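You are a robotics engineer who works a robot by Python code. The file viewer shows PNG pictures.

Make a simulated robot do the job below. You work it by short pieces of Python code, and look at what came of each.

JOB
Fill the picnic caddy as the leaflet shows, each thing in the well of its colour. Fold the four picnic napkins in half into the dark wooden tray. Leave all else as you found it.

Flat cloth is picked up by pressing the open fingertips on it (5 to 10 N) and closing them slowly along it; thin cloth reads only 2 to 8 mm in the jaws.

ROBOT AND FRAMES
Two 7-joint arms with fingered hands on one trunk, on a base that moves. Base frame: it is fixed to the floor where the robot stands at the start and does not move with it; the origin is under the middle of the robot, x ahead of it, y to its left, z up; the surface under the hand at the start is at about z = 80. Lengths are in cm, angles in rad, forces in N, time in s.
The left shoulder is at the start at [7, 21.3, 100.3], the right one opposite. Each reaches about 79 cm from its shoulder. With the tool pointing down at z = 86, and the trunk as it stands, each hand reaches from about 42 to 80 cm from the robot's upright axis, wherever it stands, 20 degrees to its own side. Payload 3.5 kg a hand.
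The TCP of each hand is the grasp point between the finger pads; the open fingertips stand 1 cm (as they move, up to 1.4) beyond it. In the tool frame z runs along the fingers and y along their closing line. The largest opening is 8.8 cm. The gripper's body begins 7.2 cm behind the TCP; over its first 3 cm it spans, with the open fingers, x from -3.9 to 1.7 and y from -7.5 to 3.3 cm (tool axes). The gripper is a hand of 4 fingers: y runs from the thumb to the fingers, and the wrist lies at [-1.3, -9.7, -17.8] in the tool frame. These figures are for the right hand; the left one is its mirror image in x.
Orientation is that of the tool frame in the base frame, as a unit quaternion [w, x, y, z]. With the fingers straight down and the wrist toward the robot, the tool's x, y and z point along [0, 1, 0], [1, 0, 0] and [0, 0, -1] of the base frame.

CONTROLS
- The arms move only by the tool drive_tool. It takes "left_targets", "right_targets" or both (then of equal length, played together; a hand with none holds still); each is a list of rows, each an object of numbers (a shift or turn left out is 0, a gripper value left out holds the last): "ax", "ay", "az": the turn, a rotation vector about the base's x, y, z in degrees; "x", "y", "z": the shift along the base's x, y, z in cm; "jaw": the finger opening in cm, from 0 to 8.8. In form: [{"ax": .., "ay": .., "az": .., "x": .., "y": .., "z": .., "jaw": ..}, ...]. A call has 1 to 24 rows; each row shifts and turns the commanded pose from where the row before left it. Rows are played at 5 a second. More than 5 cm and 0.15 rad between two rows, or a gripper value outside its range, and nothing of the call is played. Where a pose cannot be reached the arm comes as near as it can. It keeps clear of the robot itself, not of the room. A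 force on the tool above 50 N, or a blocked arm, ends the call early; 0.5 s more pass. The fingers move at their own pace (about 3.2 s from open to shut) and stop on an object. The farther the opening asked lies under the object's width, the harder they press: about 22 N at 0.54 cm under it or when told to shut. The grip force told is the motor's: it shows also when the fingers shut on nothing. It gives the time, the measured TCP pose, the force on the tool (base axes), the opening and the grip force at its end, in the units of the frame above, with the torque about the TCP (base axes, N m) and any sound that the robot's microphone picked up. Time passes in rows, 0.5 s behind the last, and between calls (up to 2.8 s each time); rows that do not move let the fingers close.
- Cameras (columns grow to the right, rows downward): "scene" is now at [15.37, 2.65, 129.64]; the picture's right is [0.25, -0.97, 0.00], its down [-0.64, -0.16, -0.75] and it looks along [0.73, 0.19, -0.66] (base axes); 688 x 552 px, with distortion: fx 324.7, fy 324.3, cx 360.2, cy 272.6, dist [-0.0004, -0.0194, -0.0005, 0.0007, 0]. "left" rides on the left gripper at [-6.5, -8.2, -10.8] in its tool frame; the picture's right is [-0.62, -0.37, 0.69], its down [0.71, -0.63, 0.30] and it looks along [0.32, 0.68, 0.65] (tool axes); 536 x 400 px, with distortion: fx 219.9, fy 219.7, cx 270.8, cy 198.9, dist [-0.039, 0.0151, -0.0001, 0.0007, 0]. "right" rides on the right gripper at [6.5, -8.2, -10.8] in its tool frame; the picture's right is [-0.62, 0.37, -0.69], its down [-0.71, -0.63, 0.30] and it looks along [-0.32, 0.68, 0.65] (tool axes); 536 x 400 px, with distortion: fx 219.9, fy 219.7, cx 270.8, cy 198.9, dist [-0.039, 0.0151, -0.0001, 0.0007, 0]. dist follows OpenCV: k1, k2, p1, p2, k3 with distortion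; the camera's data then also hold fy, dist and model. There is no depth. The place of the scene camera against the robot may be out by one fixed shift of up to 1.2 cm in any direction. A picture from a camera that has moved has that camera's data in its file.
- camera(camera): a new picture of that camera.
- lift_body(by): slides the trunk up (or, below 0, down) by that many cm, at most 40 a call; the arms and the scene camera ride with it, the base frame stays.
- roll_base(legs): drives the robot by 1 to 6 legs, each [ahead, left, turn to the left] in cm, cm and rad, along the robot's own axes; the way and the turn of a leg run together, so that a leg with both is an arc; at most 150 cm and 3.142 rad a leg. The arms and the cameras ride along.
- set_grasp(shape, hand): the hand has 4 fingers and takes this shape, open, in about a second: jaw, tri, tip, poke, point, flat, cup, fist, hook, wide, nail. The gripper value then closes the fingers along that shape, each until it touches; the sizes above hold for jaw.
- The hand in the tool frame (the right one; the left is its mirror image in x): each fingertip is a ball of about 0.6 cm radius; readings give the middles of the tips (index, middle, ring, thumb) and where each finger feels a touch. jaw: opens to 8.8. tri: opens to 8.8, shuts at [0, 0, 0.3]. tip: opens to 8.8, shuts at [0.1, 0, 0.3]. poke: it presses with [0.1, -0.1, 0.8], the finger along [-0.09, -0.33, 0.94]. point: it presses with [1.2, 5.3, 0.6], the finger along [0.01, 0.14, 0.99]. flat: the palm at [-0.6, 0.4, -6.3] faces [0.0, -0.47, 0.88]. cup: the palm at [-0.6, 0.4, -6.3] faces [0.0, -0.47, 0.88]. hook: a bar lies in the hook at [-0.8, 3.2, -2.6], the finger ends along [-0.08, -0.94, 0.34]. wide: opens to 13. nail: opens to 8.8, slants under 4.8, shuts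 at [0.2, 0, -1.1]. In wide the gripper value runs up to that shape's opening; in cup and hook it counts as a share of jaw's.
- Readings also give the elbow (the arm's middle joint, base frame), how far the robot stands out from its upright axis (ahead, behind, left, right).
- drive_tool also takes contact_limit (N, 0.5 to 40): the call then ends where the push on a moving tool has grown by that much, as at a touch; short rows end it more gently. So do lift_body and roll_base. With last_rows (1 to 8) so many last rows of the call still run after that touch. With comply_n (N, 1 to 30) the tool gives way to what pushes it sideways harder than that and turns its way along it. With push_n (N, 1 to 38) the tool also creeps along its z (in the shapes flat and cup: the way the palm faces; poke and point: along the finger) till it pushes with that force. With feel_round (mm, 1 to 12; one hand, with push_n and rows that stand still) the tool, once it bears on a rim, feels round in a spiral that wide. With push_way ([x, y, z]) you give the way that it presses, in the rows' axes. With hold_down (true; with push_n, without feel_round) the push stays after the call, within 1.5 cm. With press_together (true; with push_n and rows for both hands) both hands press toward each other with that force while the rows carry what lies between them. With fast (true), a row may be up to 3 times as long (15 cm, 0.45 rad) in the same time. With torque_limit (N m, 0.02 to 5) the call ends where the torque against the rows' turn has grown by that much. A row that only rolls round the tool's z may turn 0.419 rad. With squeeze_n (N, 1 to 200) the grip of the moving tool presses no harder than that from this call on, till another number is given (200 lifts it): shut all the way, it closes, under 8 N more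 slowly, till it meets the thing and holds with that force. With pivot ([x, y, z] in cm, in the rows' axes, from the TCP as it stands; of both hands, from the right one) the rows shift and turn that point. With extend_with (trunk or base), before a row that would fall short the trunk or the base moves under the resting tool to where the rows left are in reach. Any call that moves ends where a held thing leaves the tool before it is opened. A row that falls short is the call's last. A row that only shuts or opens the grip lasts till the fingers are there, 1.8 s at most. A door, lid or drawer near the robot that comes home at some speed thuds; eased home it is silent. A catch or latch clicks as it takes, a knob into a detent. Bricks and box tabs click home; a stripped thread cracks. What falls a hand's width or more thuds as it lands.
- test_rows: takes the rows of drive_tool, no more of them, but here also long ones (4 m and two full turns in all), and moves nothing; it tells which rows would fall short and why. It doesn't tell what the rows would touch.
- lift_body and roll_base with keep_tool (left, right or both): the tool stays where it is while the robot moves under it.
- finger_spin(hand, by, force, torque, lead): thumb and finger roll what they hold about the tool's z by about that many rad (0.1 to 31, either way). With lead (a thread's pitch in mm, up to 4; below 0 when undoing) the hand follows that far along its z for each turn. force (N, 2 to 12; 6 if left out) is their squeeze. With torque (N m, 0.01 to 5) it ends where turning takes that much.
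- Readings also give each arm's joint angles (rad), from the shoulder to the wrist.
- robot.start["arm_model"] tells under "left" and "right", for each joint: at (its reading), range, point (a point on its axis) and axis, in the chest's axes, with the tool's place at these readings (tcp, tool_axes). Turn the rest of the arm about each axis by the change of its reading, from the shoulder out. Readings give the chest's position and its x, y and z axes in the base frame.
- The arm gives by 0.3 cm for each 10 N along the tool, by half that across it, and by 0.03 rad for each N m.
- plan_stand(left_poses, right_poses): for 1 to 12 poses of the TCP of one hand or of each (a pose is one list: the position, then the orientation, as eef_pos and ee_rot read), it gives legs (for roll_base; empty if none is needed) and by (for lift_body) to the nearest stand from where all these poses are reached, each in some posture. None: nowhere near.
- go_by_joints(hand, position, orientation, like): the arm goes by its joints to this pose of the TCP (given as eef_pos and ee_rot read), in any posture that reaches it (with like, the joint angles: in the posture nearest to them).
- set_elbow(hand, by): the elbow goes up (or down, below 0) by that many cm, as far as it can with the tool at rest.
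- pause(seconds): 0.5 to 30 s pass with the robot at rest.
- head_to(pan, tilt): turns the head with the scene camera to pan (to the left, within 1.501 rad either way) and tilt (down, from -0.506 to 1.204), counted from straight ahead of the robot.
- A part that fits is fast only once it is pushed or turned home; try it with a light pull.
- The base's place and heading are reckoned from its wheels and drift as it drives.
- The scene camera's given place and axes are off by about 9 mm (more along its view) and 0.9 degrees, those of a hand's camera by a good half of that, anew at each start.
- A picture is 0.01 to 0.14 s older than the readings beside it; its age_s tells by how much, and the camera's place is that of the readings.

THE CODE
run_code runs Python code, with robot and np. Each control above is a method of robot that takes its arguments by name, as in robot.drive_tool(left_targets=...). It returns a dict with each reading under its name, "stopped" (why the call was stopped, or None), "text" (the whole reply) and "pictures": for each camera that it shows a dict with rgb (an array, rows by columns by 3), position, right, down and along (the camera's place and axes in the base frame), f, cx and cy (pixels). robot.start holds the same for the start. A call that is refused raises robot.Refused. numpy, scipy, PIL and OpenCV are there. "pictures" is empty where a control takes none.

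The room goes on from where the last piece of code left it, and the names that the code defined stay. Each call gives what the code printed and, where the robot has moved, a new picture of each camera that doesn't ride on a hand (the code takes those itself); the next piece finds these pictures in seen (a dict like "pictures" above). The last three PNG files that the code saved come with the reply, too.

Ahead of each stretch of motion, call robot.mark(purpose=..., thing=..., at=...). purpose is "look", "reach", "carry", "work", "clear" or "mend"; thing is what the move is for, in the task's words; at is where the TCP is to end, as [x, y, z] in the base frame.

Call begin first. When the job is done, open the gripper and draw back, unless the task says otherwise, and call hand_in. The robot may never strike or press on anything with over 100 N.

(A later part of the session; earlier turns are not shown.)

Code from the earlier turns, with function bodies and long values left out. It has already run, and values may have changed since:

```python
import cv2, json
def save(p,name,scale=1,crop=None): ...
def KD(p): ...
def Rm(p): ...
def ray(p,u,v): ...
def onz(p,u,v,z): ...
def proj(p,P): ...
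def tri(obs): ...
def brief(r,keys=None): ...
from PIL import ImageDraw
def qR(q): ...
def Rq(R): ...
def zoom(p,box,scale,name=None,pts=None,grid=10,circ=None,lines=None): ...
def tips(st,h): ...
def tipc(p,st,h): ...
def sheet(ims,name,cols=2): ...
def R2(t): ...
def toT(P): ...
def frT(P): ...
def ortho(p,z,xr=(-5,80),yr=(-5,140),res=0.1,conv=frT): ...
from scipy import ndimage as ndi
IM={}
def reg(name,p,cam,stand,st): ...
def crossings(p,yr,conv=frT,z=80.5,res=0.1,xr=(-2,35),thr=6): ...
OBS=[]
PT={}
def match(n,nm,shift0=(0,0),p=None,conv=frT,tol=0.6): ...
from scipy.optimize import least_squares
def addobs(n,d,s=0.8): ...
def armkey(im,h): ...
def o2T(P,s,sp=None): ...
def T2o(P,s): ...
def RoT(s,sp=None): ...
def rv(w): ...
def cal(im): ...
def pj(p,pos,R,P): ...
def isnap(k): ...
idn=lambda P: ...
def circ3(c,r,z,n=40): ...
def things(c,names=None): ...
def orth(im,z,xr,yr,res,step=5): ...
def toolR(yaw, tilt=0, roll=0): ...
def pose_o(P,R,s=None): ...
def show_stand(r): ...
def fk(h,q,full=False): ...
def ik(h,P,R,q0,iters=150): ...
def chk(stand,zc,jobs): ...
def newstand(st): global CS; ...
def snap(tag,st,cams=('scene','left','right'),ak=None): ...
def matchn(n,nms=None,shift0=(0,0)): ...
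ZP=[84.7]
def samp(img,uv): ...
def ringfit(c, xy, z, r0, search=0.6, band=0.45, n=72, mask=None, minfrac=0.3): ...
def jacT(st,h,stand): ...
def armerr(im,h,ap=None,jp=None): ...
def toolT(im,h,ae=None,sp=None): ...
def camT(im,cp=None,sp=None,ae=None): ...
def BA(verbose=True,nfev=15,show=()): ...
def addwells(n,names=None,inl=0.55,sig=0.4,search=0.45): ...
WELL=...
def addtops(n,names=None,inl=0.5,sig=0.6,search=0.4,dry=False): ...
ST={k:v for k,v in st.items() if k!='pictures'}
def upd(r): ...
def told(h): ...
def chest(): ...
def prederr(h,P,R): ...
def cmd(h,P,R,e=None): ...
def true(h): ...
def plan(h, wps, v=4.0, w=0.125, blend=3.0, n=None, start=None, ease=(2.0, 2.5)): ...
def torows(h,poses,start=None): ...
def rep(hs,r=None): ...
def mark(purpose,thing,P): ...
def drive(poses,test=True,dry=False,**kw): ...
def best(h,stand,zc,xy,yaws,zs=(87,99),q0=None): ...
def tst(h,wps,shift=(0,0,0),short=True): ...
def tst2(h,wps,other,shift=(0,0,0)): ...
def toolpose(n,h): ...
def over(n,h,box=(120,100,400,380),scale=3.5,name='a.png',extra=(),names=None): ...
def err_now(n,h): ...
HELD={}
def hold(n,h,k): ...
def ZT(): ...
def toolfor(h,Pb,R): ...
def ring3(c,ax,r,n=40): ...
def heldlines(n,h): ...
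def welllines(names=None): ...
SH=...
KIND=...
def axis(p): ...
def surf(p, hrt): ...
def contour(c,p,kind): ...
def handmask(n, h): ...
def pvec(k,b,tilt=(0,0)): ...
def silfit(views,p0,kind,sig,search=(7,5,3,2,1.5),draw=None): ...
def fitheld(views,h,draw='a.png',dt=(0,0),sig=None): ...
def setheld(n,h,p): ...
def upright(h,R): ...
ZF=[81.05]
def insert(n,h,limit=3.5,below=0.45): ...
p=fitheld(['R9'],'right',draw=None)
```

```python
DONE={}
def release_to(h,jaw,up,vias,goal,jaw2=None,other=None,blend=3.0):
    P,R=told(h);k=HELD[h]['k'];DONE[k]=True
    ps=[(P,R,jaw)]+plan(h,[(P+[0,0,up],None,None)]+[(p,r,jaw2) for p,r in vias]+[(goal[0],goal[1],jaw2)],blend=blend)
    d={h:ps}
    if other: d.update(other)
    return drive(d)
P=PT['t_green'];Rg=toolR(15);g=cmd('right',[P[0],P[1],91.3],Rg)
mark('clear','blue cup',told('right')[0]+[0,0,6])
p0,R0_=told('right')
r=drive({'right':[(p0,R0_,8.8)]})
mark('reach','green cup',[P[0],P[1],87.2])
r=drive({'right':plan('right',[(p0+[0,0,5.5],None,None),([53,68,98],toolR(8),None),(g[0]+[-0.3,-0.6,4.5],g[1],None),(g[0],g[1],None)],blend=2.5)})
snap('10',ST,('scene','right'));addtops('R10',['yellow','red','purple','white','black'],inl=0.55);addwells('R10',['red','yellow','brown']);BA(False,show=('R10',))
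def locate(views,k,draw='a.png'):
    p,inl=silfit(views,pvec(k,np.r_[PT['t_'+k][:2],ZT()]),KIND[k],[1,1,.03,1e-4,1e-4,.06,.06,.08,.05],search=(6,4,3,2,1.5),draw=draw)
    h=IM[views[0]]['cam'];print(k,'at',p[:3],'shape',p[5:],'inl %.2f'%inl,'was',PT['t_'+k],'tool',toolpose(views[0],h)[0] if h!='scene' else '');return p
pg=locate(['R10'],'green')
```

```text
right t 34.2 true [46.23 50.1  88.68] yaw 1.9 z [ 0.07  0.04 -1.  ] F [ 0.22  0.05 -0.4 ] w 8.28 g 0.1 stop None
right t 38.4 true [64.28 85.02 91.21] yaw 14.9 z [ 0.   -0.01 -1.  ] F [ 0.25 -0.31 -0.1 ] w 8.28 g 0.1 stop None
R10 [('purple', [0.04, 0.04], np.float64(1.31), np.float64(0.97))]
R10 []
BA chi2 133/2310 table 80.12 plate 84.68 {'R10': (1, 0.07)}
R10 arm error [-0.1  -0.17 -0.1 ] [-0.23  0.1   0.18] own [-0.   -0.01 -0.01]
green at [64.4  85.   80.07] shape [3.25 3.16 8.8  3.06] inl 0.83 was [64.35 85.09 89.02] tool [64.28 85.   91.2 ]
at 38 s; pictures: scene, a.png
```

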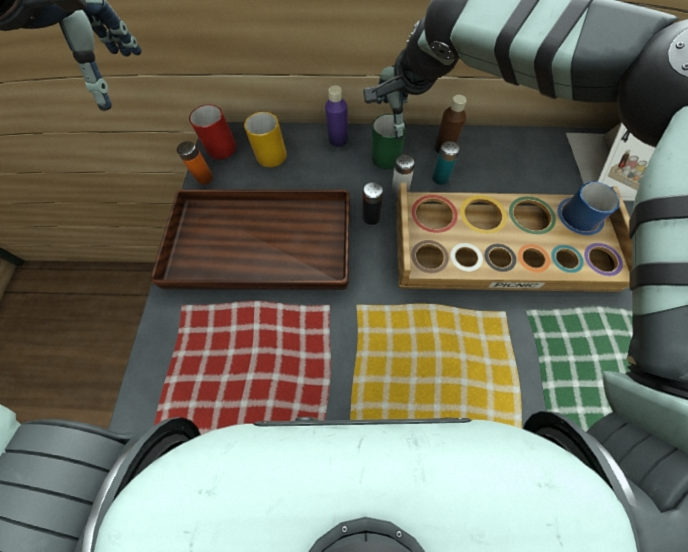

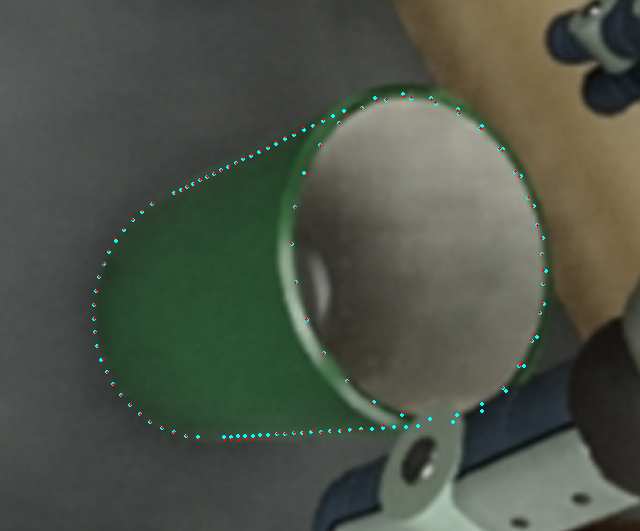

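```python
def grasp(n,h,k,p,z,R,squeeze=10,jaw=None):
    PT['t_'+k]=np.r_[p[:2],PT['t_'+k][2]];e=err_now(n,h)
    g=cmd(h,[p[0],p[1],z],R,e);mark('reach',k+' '+KIND[k],g[0])
    ps=plan(h,[(g[0],g[1],jaw)],v=2.5)+[(g[0],g[1],0.0)]
    r=drive({h:ps},squeeze_n=squeeze)
    P,Rt=told(h);t=P+e[:3];Rt=rv(e[3:])@Rt
    HELD[h]=dict(k=k,b=Rt.T@(np.array([p[0],p[1],ZT()])-t),ax=Rt.T@np.array([0,0,1.]),H=SH[KIND[k]]['H'])
    print(ST[h+'_fingertips'])
    return ST[h+'_gripper_force']>0.7*squeeze and ST[h+'_grip_width']>2*SH[KIND[k]]['rt']-1.1
def carry(h,vias,Rp,hover=1.2,last=4.5,other=None,blend=2.5,dry=False):
    k=HELD[h]['k'];g=cmd(h,toolfor(h,np.r_[WELL[k],ZP[0]+hover],Rp),Rp)
    mark('carry',k+' '+KIND[k],g[0]-[0,0,5])
    d={h:plan(h,vias+[(g[0]+[0,0,last],g[1],None),(g[0],g[1],None)],blend=blend)}
    if other: d.update(other)
    return drive(d,dry=dry)
def check(tag,h,wells=None,scene=True):
    snap(tag,ST,('scene',h));n=h[0].upper()+tag
    addwells(n,wells or [k for k in WELL if k not in DONE],inl=0.4);BA(False,show=(n,))
    p1=fitheld([n],h,draw=None);p=fitheld([n,'S'+tag],h) if scene else fitheld([n],h)
    over(n,h,extra=[ring3(p[:3],axis(p),p[5])]+welllines(),names=['x'],box=(20,60,400,400) if h=='right' else (136,60,516,400),scale=2.5,name='b.png')
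    return p1,p
DONE['blue']=True
ok=grasp('R10','right','green',pg,87.1,Rg);print(ok)
if ok:
    p0=told('right')[0]
    r=carry('right',[(p0+[0,0,11],None,None),([54,71,99.5],toolR(7),None)],toolR(0),last=5.5)
    p1,p=check('11','right')
```

```text
['right_touch: [[0.66, 3.38, 0.29], [-0.71, 3.36, 0.27], -, [-0.13, -3.05, 0.19]]']
right t 41.3 true [64.46 85.04 87.14] yaw 14.9 z [-0. -0. -1.] F [ 0.33 -0.25  0.3 ] w 5.76 g 10.3 stop None
[[0.71, 3.77, 0.35], [-0.74, 3.64, 0.32], [-2.13, -0.64, -5.16], [0.04, -3.47, 0.2]]
True
['right_touch: [[0.63, 3.31, 0.27], [-0.68, 3.25, 0.28], -, [0.0, -3.03, 0.15]]']
right t 45.4 true [46.17 59.13 92.98] yaw 0.2 z [ 0. -0. -1.] F [ 0.34 -0.11 -1.1 ] w 5.76 g 10.3 stop None
R11 [('red', [0.07, -0.03], np.float64(0.57)), ('yellow', [0.04, -0.03], np.float64(1.0)), ('green', [0.03, -0.02], np.float64(0.62)), ('black', [0.05, 0.0], np.float64(0.53)), ('orange', [0.03, -0.01], np.float64(0.72)), ('teal', [0.03, -0.02], np.float64(0.51))]
BA chi2 134/2328 table 80.13 plate 84.69 {'R11': (6, 0.09)}
R11 arm error [-0.22  0.06 -0.12] [-0.06  0.16  0.36] own [-0.02  0.01  0.  ]
['R11'] bottom [45.58 59.63 86.17] tilt deg [ 1.13 -1.29] shape [3.21 3.24 8.95 3.05] inl 0.72 off well [-0.59  0.5 ] pred [46.1  59.14 85.92]
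['R11', 'S11'] bottom [45.64 59.62 86.17] tilt deg [ 0.95 -1.48] shape [3.25 3.25 8.94 3.09] inl 0.70 off well [-0.53  0.49] pred [46.1  59.14 85.92]
at 45 s; pictures: scene, a.png, b.png
```

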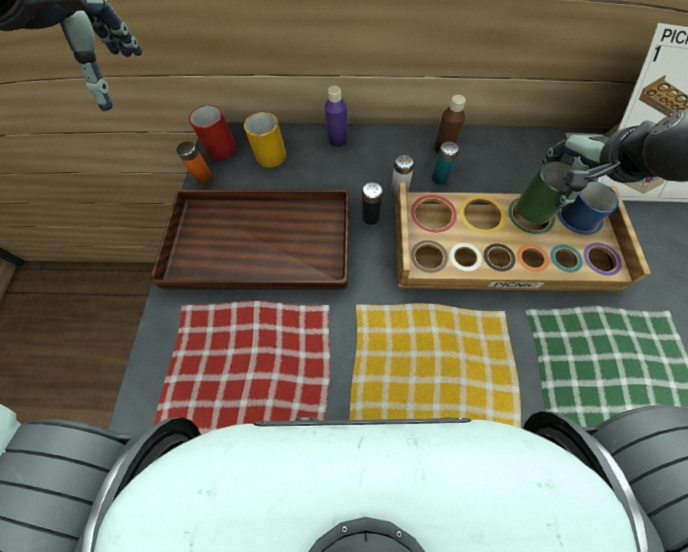

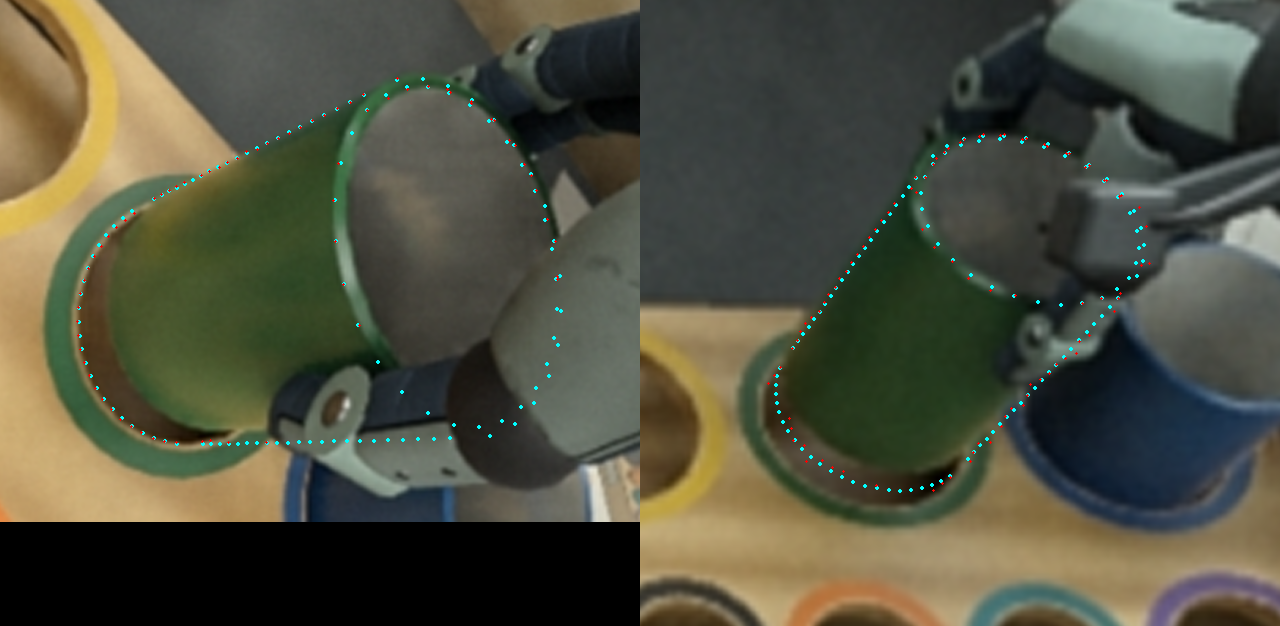

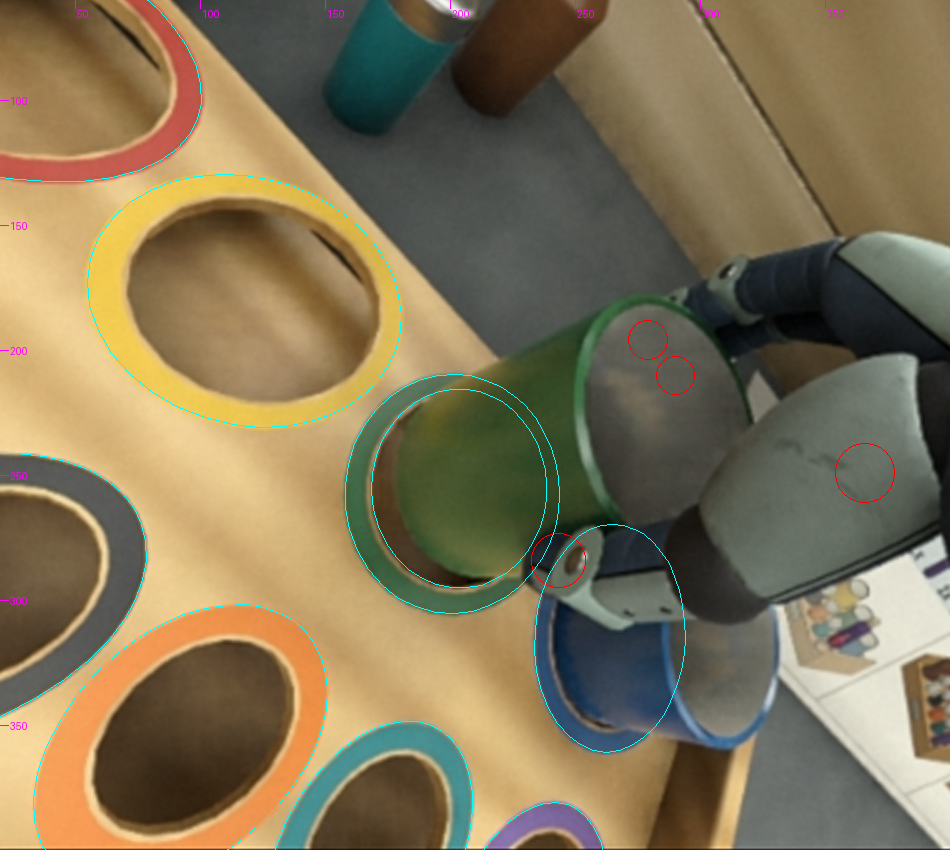

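```python
def objness(img,k):
    r,g,b=img[...,0],img[...,1],img[...,2];s=r+g+b+30
    return {'green':(g-r)/s*4,'blue':(b-r)/s*3,'red':(r-1.0*g-0.25*(g-b))/s*3,'yellow':((g-b)-0.7*(r-g))/s*3,'orange':(r-g*0.6-b*0.9)/s*3,'teal':(g+b-2*r)/s*1.5,'purple':(b-g)/s*4,
            'brown':((r-g)-0.7*(g-b))/s*6,'white':(b/s*6+s/600),'black':-np.log(s)*0.6+b/s*2}[k]
def silfit(views,p0,k,sig,search=(7,5,3,2,1.5),draw=None,init=None):
    kind=KIND[k];p0=np.array(p0,float);p=p0.copy() if init is None else np.array(init,float);sig=np.array(sig,float)
    cs=[cal(n) for n in views];ims=[np.asarray(c['rgb'],float) for c in cs];obs=[objness(i,k)[...,None].repeat(3,2) for i in ims]
    ms=[handmask(n,IM[n]['cam']) if IM[n]['cam']!='scene' else None for n in views]
    for s in search:
        data=[]
        for n,c,img,ob,m in zip(views,cs,ims,obs,ms):
            pts,uv,nr=contour(c,p,kind);s_=s if IM[n]['cam']!='scene' else max(1.5,s*0.5)
            cen=pj(c,np.array(c['position']),Rm(c).T,p[:3]+axis(p)*pts[:,1:2]*p[7]);nr=nr*np.sign(((uv-cen)*nr).sum(1))[:,None]
            d=np.arange(-s_-1.5,s_+1.51,0.25);Q=uv[:,None]+d[None,:,None]*nr[:,None]
            g1=np.nan_to_num(np.linalg.norm(ndi.gaussian_filter1d(samp(img,Q),2.5,axis=1,order=1),axis=2))[:,6:-6];dd=d[6:-6]
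            g2=-np.nan_to_num(ndi.gaussian_filter1d(samp(ob,Q)[...,0],3.0,axis=1,order=1))[:,6:-6]*60
            g2[pts[:,0]==1]*=-1
            free=(pts[:,1]>0.8)&(kind=='shaker')|((pts[:,0]==0)&(pts[:,1]==1))
            gg=np.where(free[:,None],g1,np.maximum(g2,0)**0.75*np.minimum(g1,4)**0.35)
            j=(gg*np.exp(-0.5*(dd/(s_*1.2))**2)).argmax(1);w=gg[np.arange(len(j)),j];ok=(w>0.6)&(j>0)&(j<len(dd)-1)
            if kind=='cup': ok&=~((pts[:,0]==0)&(pts[:,1]==1))
            if m is not None:
                ui=np.clip(uv.round().astype(int),0,[m.shape[1]-1,m.shape[0]-1]);ok&=~m[ui[:,1],ui[:,0]]
            data.append((c,Rm(c).T,pts[ok],(uv+dd[j][:,None]*nr)[ok],nr[ok]))
        def f(q):
            e=np.concatenate([((pj(c,np.array(c['position']),R,surf(q,pts))-E)*nr).sum(1) for c,R,pts,E,nr in data])/0.5
            kk=max(1.0,s*0.5);return np.r_[np.sign(e)*kk*np.sqrt(np.log1p((e/kk)**2))*0.6,(q-p0)/sig]
        o=least_squares(f,p,x_scale=np.minimum(sig,1));p=o.x
    inl=(np.abs(o.fun[:-9])<0.6).sum()
    if draw:
        out=[]
        for (c,R,pts,E,nr),n in zip(data,views):
            uv=contour(c,p,kind)[1];lo=uv.min(0)-22;hi=uv.max(0)+22;sc=700/(hi-lo).max()
            im=zoom(c,(lo[0],lo[1],hi[0],hi[1]),sc,grid=0);dr=ImageDraw.Draw(im)
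            for u,v in (uv-lo)*sc: dr.ellipse([u-1.5,v-1.5,u+1.5,v+1.5],fill=(0,255,255))
            for u,v in (E-lo)*sc: dr.ellipse([u-1,v-1,u+1,v+1],fill=(255,0,0))
            out.append(im)
        sheet(out,draw,min(len(out),3))
    return p,inl
def fitheld(views,h,draw='a.png',sig=None):
    n=views[0];t,R=toolpose(n,h);H=HELD[h];k=H['k'];b=t+R@H['b'];ax=R@H['ax'];tilt=ax[:2]/ax[2];L=np.linalg.norm(H['b']);p0=pvec(k,b,tilt)
    sig=sig or [.6,.6,.1,.08,.08,.05,.05,.06,.04];best=None
    for dt in((0,0),(.06,0),(-.06,0),(0,.06),(0,-.06)):
        dt=np.array(dt);q=pvec(k,b-np.r_[dt*L,0],tilt+dt);p,inl=silfit(views,p0,k,sig,search=(5,3,2,1.5),init=q)
        if best is None or inl>best[1]: best=(p,inl)
    p,inl=silfit(views,p0,k,sig,search=(2,1.5),init=best[0],draw=draw)
    print(views,'bottom',p[:3],'tilt deg',np.degrees(p[3:5]),'shape',p[5:],'inl',inl,'off well',p[:2]-WELL[k],'pred',b)
    return p
def locate(views,k,draw='a.png'):
    p,inl=silfit(views,pvec(k,np.r_[PT['t_'+k][:2],ZT()]),k,[1,1,.03,1e-4,1e-4,.06,.06,.08,.05],search=(6,4,3,2,1.5),draw=draw)
    h=IM[views[0]]['cam'];print(k,'at',p[:3],'shape',p[5:],'inl',inl,'was',PT['t_'+k],'tool',toolpose(views[0],h)[0] if h!='scene' else '');return p
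p1=fitheld(['R11'],'right',None);p=fitheld(['R11','S11'],'right')
```

```text
['R11'] bottom [46.34 59.24 85.96] tilt deg [ 0.41 -0.36] shape [3.22 3.27 8.85 3.02] inl 50 off well [0.17 0.11] pred [46.1  59.14 85.92]
['R11', 'S11'] bottom [46.23 59.25 86.06] tilt deg [ 0.44 -0.18] shape [3.16 3.28 8.84 3.01] inl 96 off well [0.06 0.12] pred [46.1  59.14 85.92]
at 45 s; pictures: a.png
```

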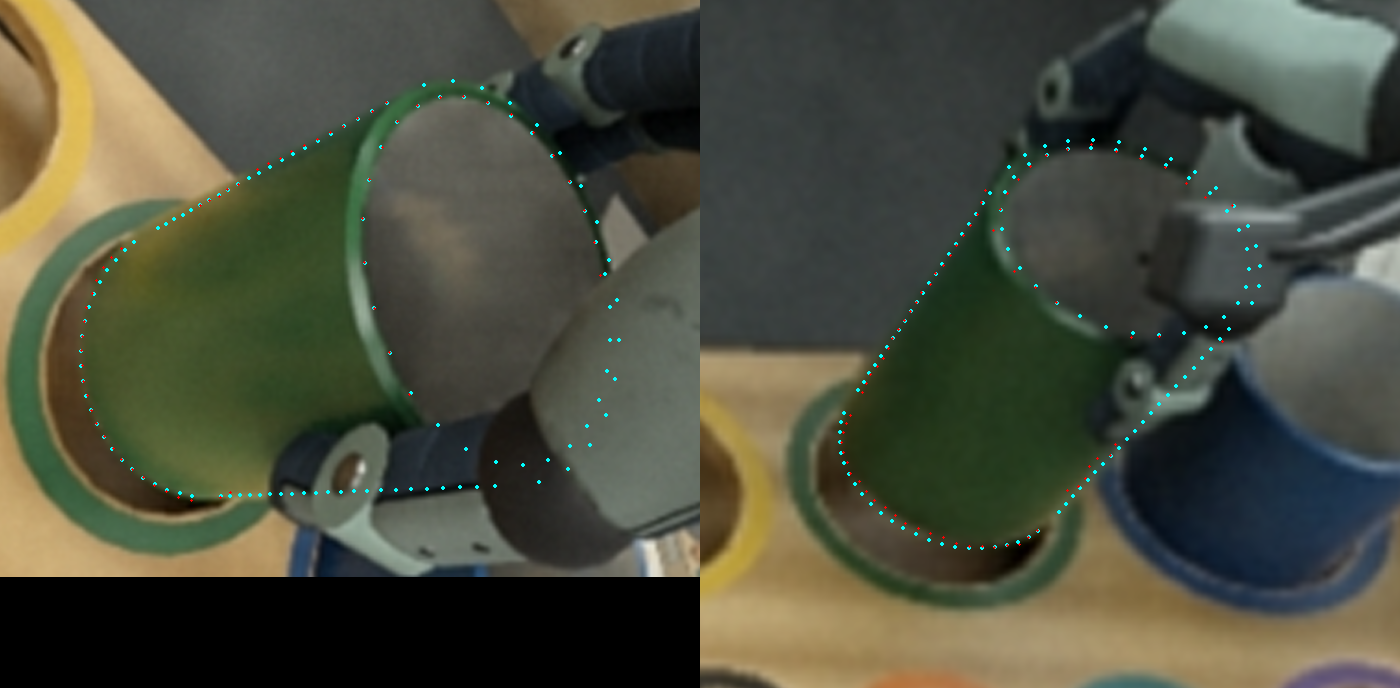

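```python
ZF[0]=81.15
setheld('R11','right',(p+p1)/2)
r=insert('R11','right')
```

```text
['right_touch: [[0.64, 3.39, 0.3], [-0.71, 3.35, 0.39], -, [0.09, -2.93, 0.18]]']
right t 48.5 true [46.03 59.17 88.34] yaw 0.4 z [ 0.01 -0.   -1.  ] F [ 0.34 -0.11  0.5 ] w 5.76 g 10.2 stop stopped in row 13 (right hand): the force on the tool changed by as much as was asked; the commanded pose now lies on the row's line, as far along as the tool got
bottom now [46.24 59.25 81.36] off [0.07 0.12] stopped in row 13 (right hand): the force on the tool changed by as much as was asked; the commanded pose now lies on the row's line, as far along as the tool got
at 49 s; pictures: scene
```

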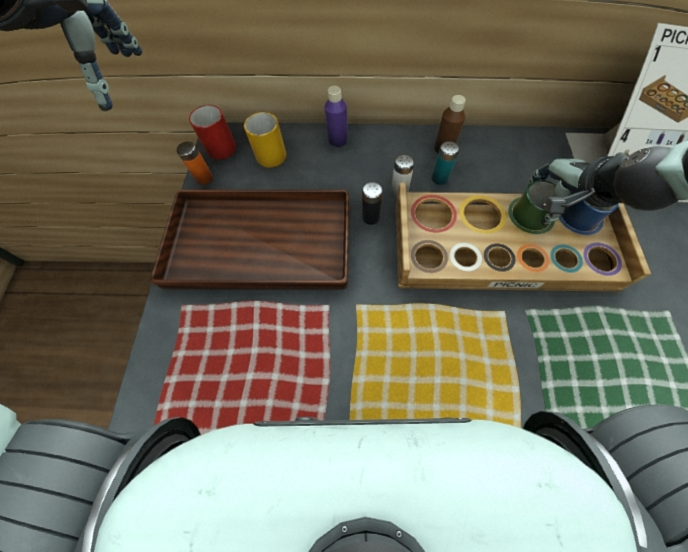

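```python
ZF[0]=81.3;DONE['green']=True
p0,R0_=told('right')
mark('clear','green cup',[47,42,101])
r=drive({'right':[(p0,R0_,8.8)]})
P=PT['t_yellow'];Ry=toolR(-5);g=cmd('left',[P[0],P[1],91.3],Ry)
mark('reach','yellow cup',[P[0],P[1],87.2])
r=upd(robot.set_grasp(shape='tri',hand='left'))
pr=plan('right',[(p0+[0,0,6],None,None),([47,42,101],toolR(-10),None)],blend=2.5)
pl=plan('left',[(g[0]+[-0.7,0.3,5],g[1],None),(g[0],g[1],None)],blend=2.5)
r=drive({'right':pr,'left':pl})
snap('12',ST,('scene','left'));addtops('L12',['purple','white','black','teal','brown'],inl=0.55);addwells('L12',['red','yellow','brown']);BA(False,show=('L12',))
py=locate(['L12'],'yellow',None)
over('L12','left',box=(100,0,536,400),scale=2.5,names=['yellow','red','purple','orange'])
print(tst('left',[([65,110,99],Ry),(np.r_[WELL['yellow'],99],toolR(-50)),(np.r_[WELL['yellow'],88],toolR(-50))]))
print(tst('left',[([65,110,99],Ry),(np.r_[WELL['yellow'],99],toolR(-60)),(np.r_[WELL['yellow'],88],toolR(-60))]))
```

```text
right t 51.1 true [46.02 59.17 88.32] yaw 0.4 z [ 0.01 -0.   -1.  ] F [ 0.14 -0.02  0.1 ] w 8.06 g 0.0 stop None
right t 56.4 true [ 46.85  41.95 100.79] yaw -10.0 z [-0.01  0.   -1.  ] F [0.22 0.05 0.  ] w 8.06 g 0.0 stop None
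left t 56.4 true [ 64.99 110.32  91.4 ] yaw -5.0 z [ 0.  0. -1.] F [-0.09 -0.2  -0.2 ] w 8.64 g 0.0 stop None
L12 []
L12 []
BA chi2 134/2328 table 80.13 plate 84.69 {}
L12 arm error [ 0.02 -0.03 -0.11] [ 0.08  0.07 -0.03] own [0. 0. 0.]
yellow at [ 65.21 110.28  80.09] shape [3.32 3.33 8.9  3.02] inl 86 was [ 65.09 110.27  89.07] tool [ 64.99 110.32  91.4 ]
every row is in reach
every row is in reach
at 60 s; pictures: scene, a.png
```

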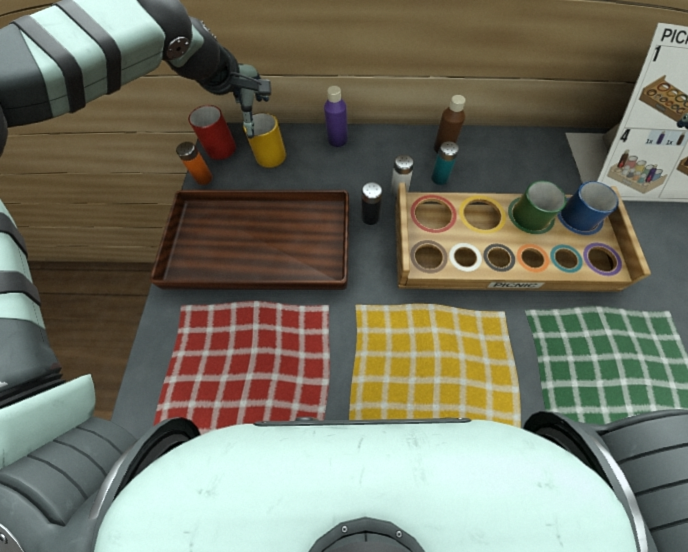

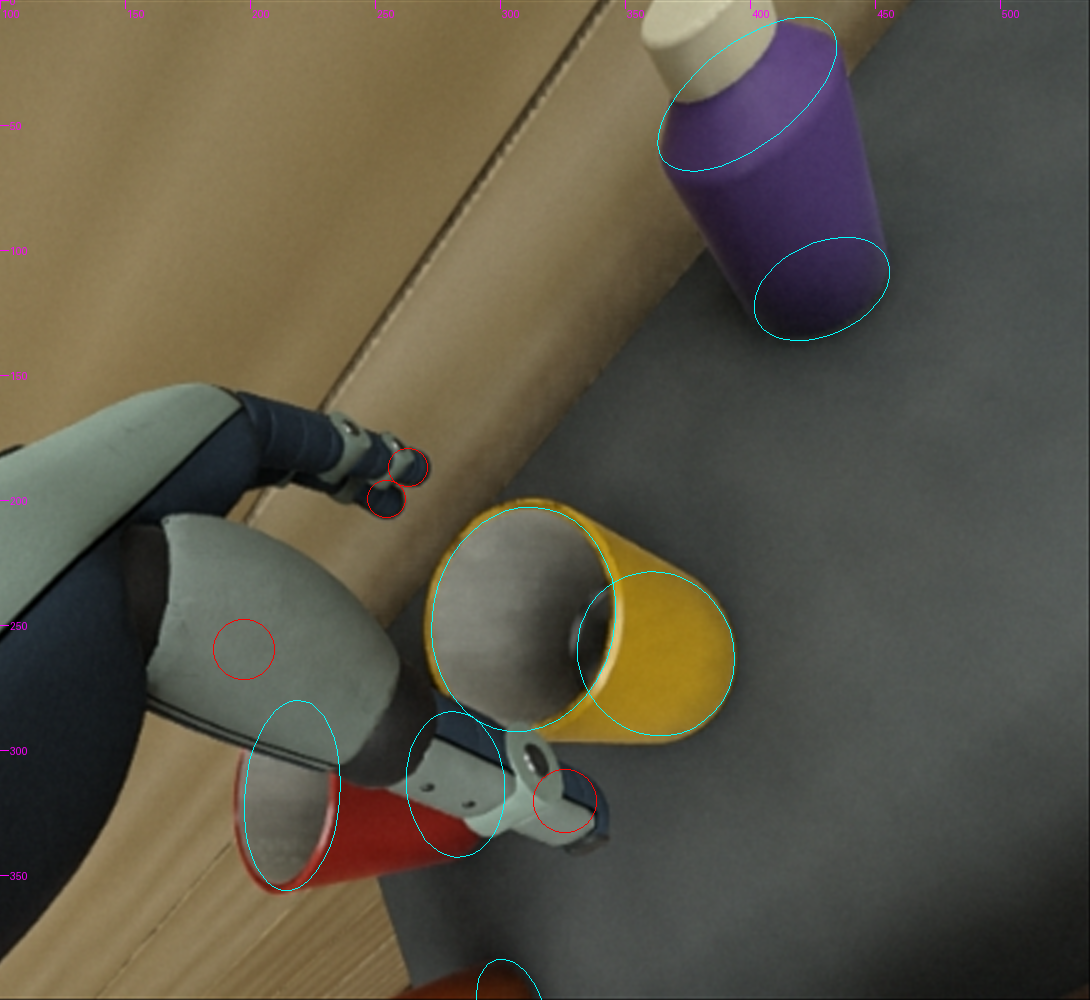

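```python
ok=grasp('L12','left','yellow',py,87.1,Ry);print(ok)
if ok:
    p0=told('left')[0]
    r=carry('left',[(p0+[0,0,4],None,None),([59,101,98.5],toolR(-16),None),([49,76,99.5],toolR(-44),None)],toolR(-50),last=5.5)
    p1,p=check('13','left')
```

```text
['left_touch: [[-0.68, 3.1, 0.27], [0.62, 3.08, 0.25], -, [-0.11, -3.21, 0.37]]']
left t 64.3 true [ 65.17 110.28  87.06] yaw -5.0 z [-0.01  0.   -1.  ] F [-0.12 -0.48  0.6 ] w 5.87 g 10.0 stop None
[[-0.7, 3.42, 0.32], [0.68, 3.44, 0.37], [2.13, -0.61, -5.06], [0.01, -3.58, 0.25]]
True
['left_touch: [[-0.66, 3.1, 0.3], [0.62, 3.15, 0.28], -, [-0.11, -3.14, 0.3]]']
left t 69.0 true [46.33 68.15 92.85] yaw -50.2 z [ 0.   -0.01 -1.  ] F [ 0.34 -0.75 -0.5 ] w 5.9 g 10.0 stop None
L13 [('red', [0.34, 0.28], np.float64(0.58)), ('yellow', [0.25, 0.25], np.float64(0.6)), ('black', [0.32, 0.28], np.float64(0.82)), ('orange', [0.31, 0.33], np.float64(0.92)), ('teal', [0.31, 0.4], np.float64(1.0)), ('purple', [0.3, 0.5], np.float64(1.0))]
BA chi2 141/2346 table 80.06 plate 84.62 {'L13': (6, 0.33)}
L13 arm error [-0.21 -0.22 -0.1 ] [-0.24  0.28 -0.11] own [-0.03 -0.04  0.05]
['L13'] bottom [45.99 67.92 85.96] tilt deg [1.2 0. ] shape [3.23 3.28 8.88 3.02] inl 57 off well [-0.45 -0.21] pred [46.08 67.8  85.87]
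['L13', 'S13'] bottom [45.94 67.9  85.99] tilt deg [1.39 0.28] shape [3.19 3.26 8.87 3.02] inl 115 off well [-0.51 -0.23] pred [46.08 67.8  85.87]
at 71 s; pictures: scene, a.png, b.png
```

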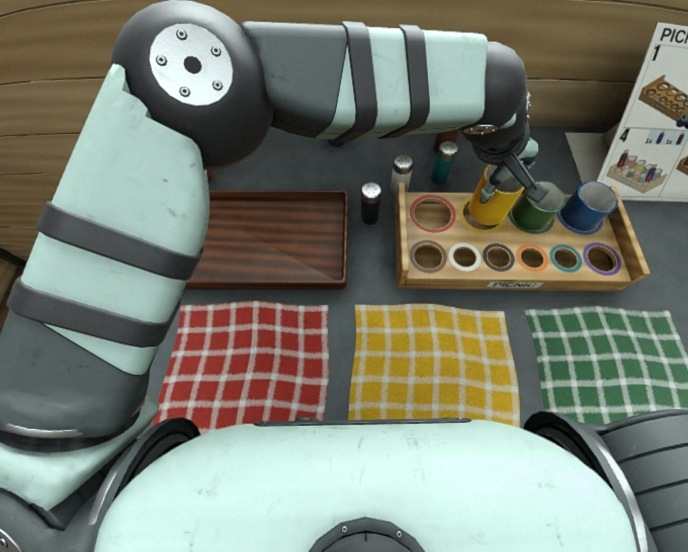

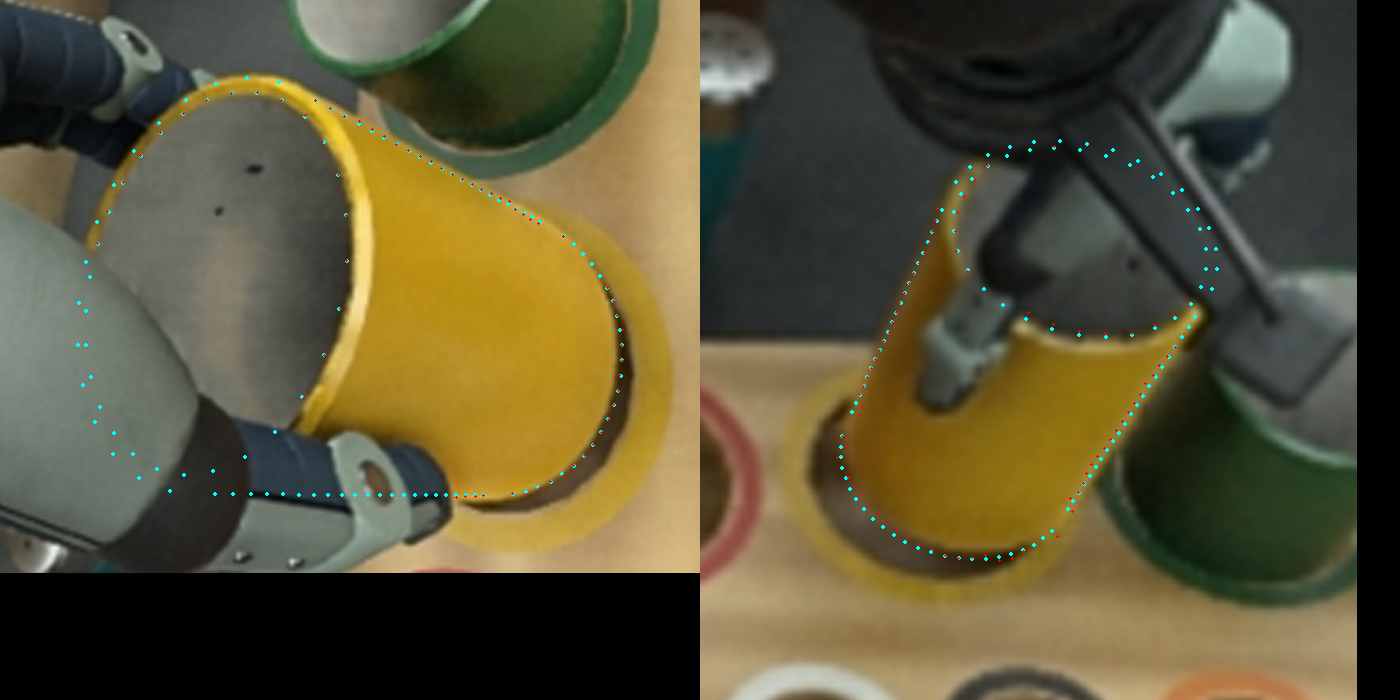

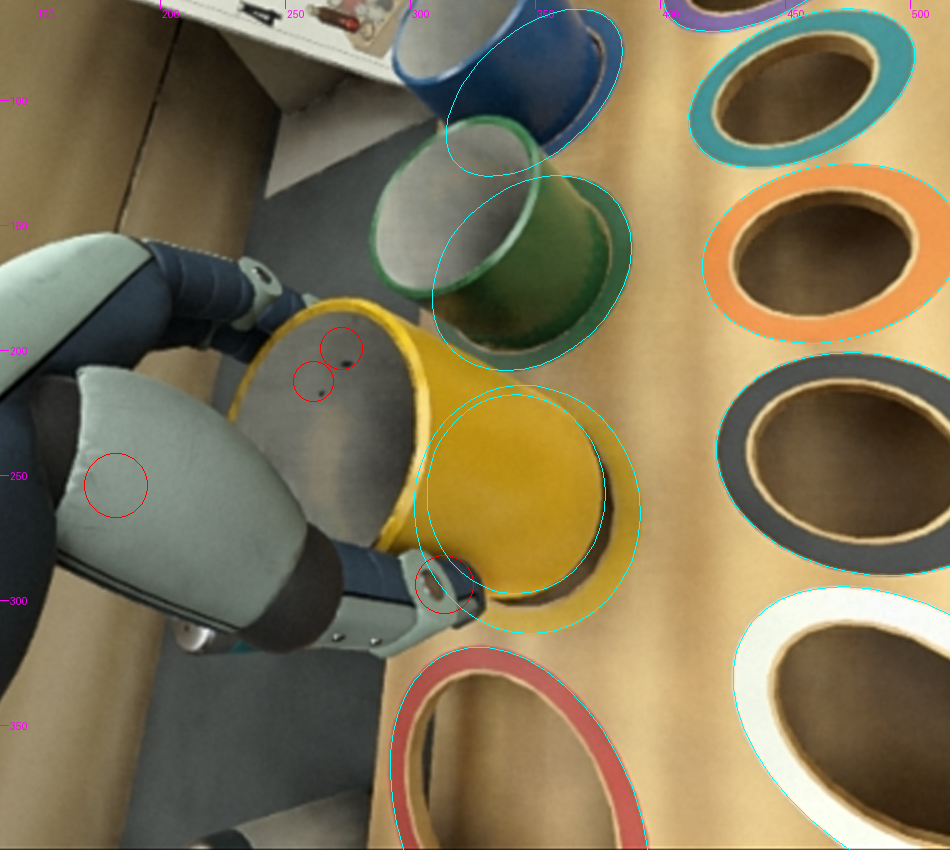

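```python
ZF[0]=81.2
setheld('L13','left',0.3*p+0.7*p1)
r=insert('L13','left');print(ST['robot x, y, heading'],ST['chest position'])
```

```text
['left_touch: [[-0.81, 3.16, 0.35], [0.56, 3.06, 0.29], -, [-0.13, -3.22, 0.26]]']
left t 75.0 true [46.44 68.18 88.12] yaw -50.3 z [ 0.01 -0.01 -1.  ] F [ 0.05 -0.22  0.3 ] w 5.9 g 10.2 stop stopped in row 14 (left hand): the force on the tool changed by as much as was asked; the commanded pose now lies on the row's line, as far along as the tool got
bottom now [46.47 68.13 81.28] off [0.03 0.  ] stopped in row 14 (left hand): the force on the tool changed by as much as was asked; the commanded pose now lies on the row's line, as far along as the tool got
[93.16, 77.71, -0.665] [92.85, 77.25, 108.27]
at 75 s; pictures: scene
```

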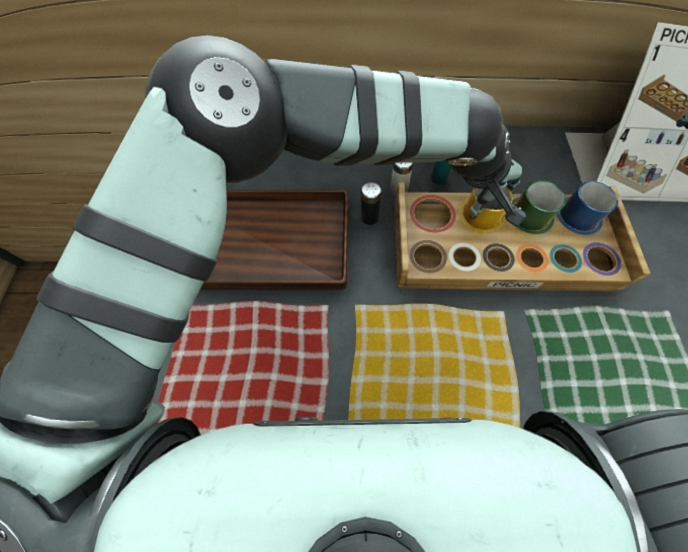

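```python
DONE['yellow']=True
p0,R0_=told('left')
mark('clear','yellow cup',p0+[0,0,6])
r=drive({'left':[(p0,R0_,8.8)]})
P=PT['t_red'];Rr=toolR(12);g=cmd('left',[P[0],P[1],91.3],Rr)
mark('reach','red cup',[P[0],P[1],87.2])
r=drive({'left':plan('left',[(p0+[0,0,6],None,None),([54,92,97.5],toolR(-22),None),(g[0]+[-0.7,-1,4.5],g[1],None),(g[0],g[1],None)],blend=2.5)})
snap('14',ST,('scene','left'));addtops('L14',['purple','black','teal','brown'],inl=0.55);BA(False,show=('L14',))
prd=locate(['L14'],'red',None)
over('L14','left',box=(100,0,536,400),scale=2.2,names=['red','purple','orange'])
```

```text
left t 78.2 true [46.46 68.18 88.11] yaw -50.3 z [ 0.01 -0.01 -1.  ] F [-0.09 -0.2  -0.1 ] w 8.78 g 0.0 stop None
left t 83.3 true [ 67.31 121.57  91.35] yaw 12.1 z [-0.    0.01 -1.  ] F [-0.11 -0.34  0.2 ] w 8.78 g 0.1 stop None
L14 []
BA chi2 141/2346 table 80.06 plate 84.62 {}
L14 arm error [ 0.01 -0.19 -0.22] [-0.06  0.1  -0.12] own [0. 0. 0.]
red at [ 67.51 121.53  80.02] shape [3.3  3.36 8.86 3.05] inl 90 was [ 67.28 121.48  89.03] tool [ 67.31 121.57  91.35]
at 85 s; pictures: scene, a.png
```

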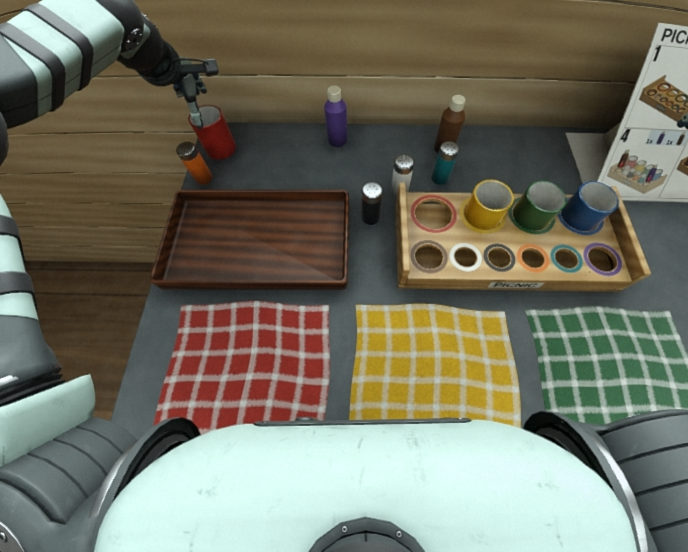

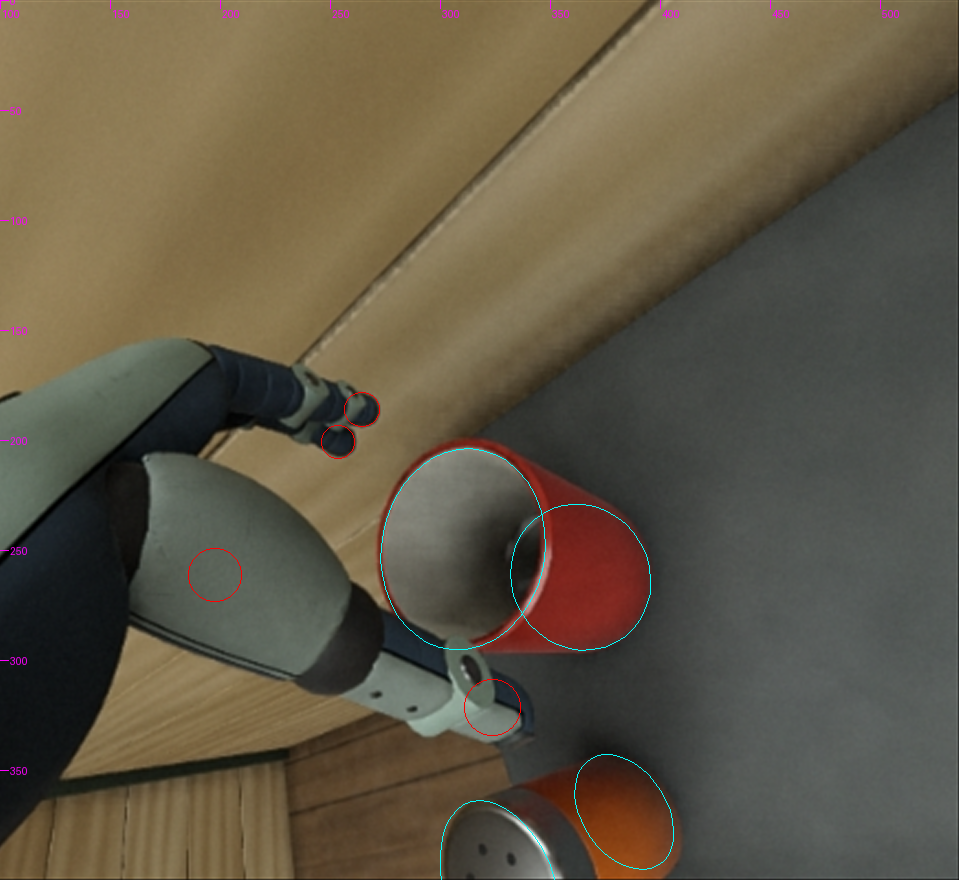

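```python
ok=grasp('L14','left','red',prd,87.1,Rr,jaw=8.4);print(ok)
if ok:
    p0=told('left')[0]
    r=carry('left',[(p0+[0,0,4],None,None),([60,108,98],toolR(-3),None),([48.5,82,99.8],toolR(-31),None)],toolR(-35),last=5.5)
    p1,p=check('15','left')
```

```text
['left_touch: [[-0.65, 3.2, -1.99], [0.74, 3.03, 0.4], -, [-0.12, -3.31, -1.93]]']
left t 89.6 true [ 67.44 121.4   87.13] yaw 12.1 z [-0.  0. -1.] F [ 0.36 -0.61  2.2 ] w 7.2 g 10.6 stop None
[[-0.76, 4.4, 0.45], [0.7, 3.54, 0.41], [2.05, -0.48, -5.42], [0.04, -3.73, 0.39]]
True
['left_touch: [[-0.72, 3.2, -1.84], [0.71, 3.08, 0.49], -, [-0.07, -3.37, -1.97]]']
left t 94.9 true [46.53 77.17 92.89] yaw -35.2 z [-0. -0. -1.] F [-0.09 -0.2  -0.7 ] w 7.27 g 9.8 stop None
L15 [('red', [0.09, 0.02], np.float64(0.62)), ('brown', [0.09, 0.03], np.float64(0.62)), ('white', [0.08, 0.03], np.float64(0.68)), ('black', [0.07, 0.06], np.float64(0.6)), ('orange', [0.07, 0.09], np.float64(0.47))]
BA chi2 142/2362 table 80.06 plate 84.62 {'L15': (5, 0.19)}
L15 arm error [-0.22 -0.22 -0.14] [-0.28  0.28 -0.14] own [-0.04 -0.01  0.01]
['L15'] bottom [46.29 77.24 85.85] tilt deg [ 1.71 -0.19] shape [3.2  3.27 8.89 3.02] inl 55 off well [-0.39  0.12] pred [46.57 77.15 85.78]
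['L15', 'S15'] bottom [46.23 77.23 85.9 ] tilt deg [1.93 0.01] shape [3.15 3.28 8.87 3.03] inl 120 off well [-0.44  0.11] pred [46.57 77.15 85.78]
at 97 s; pictures: scene, a.png, b.png
```

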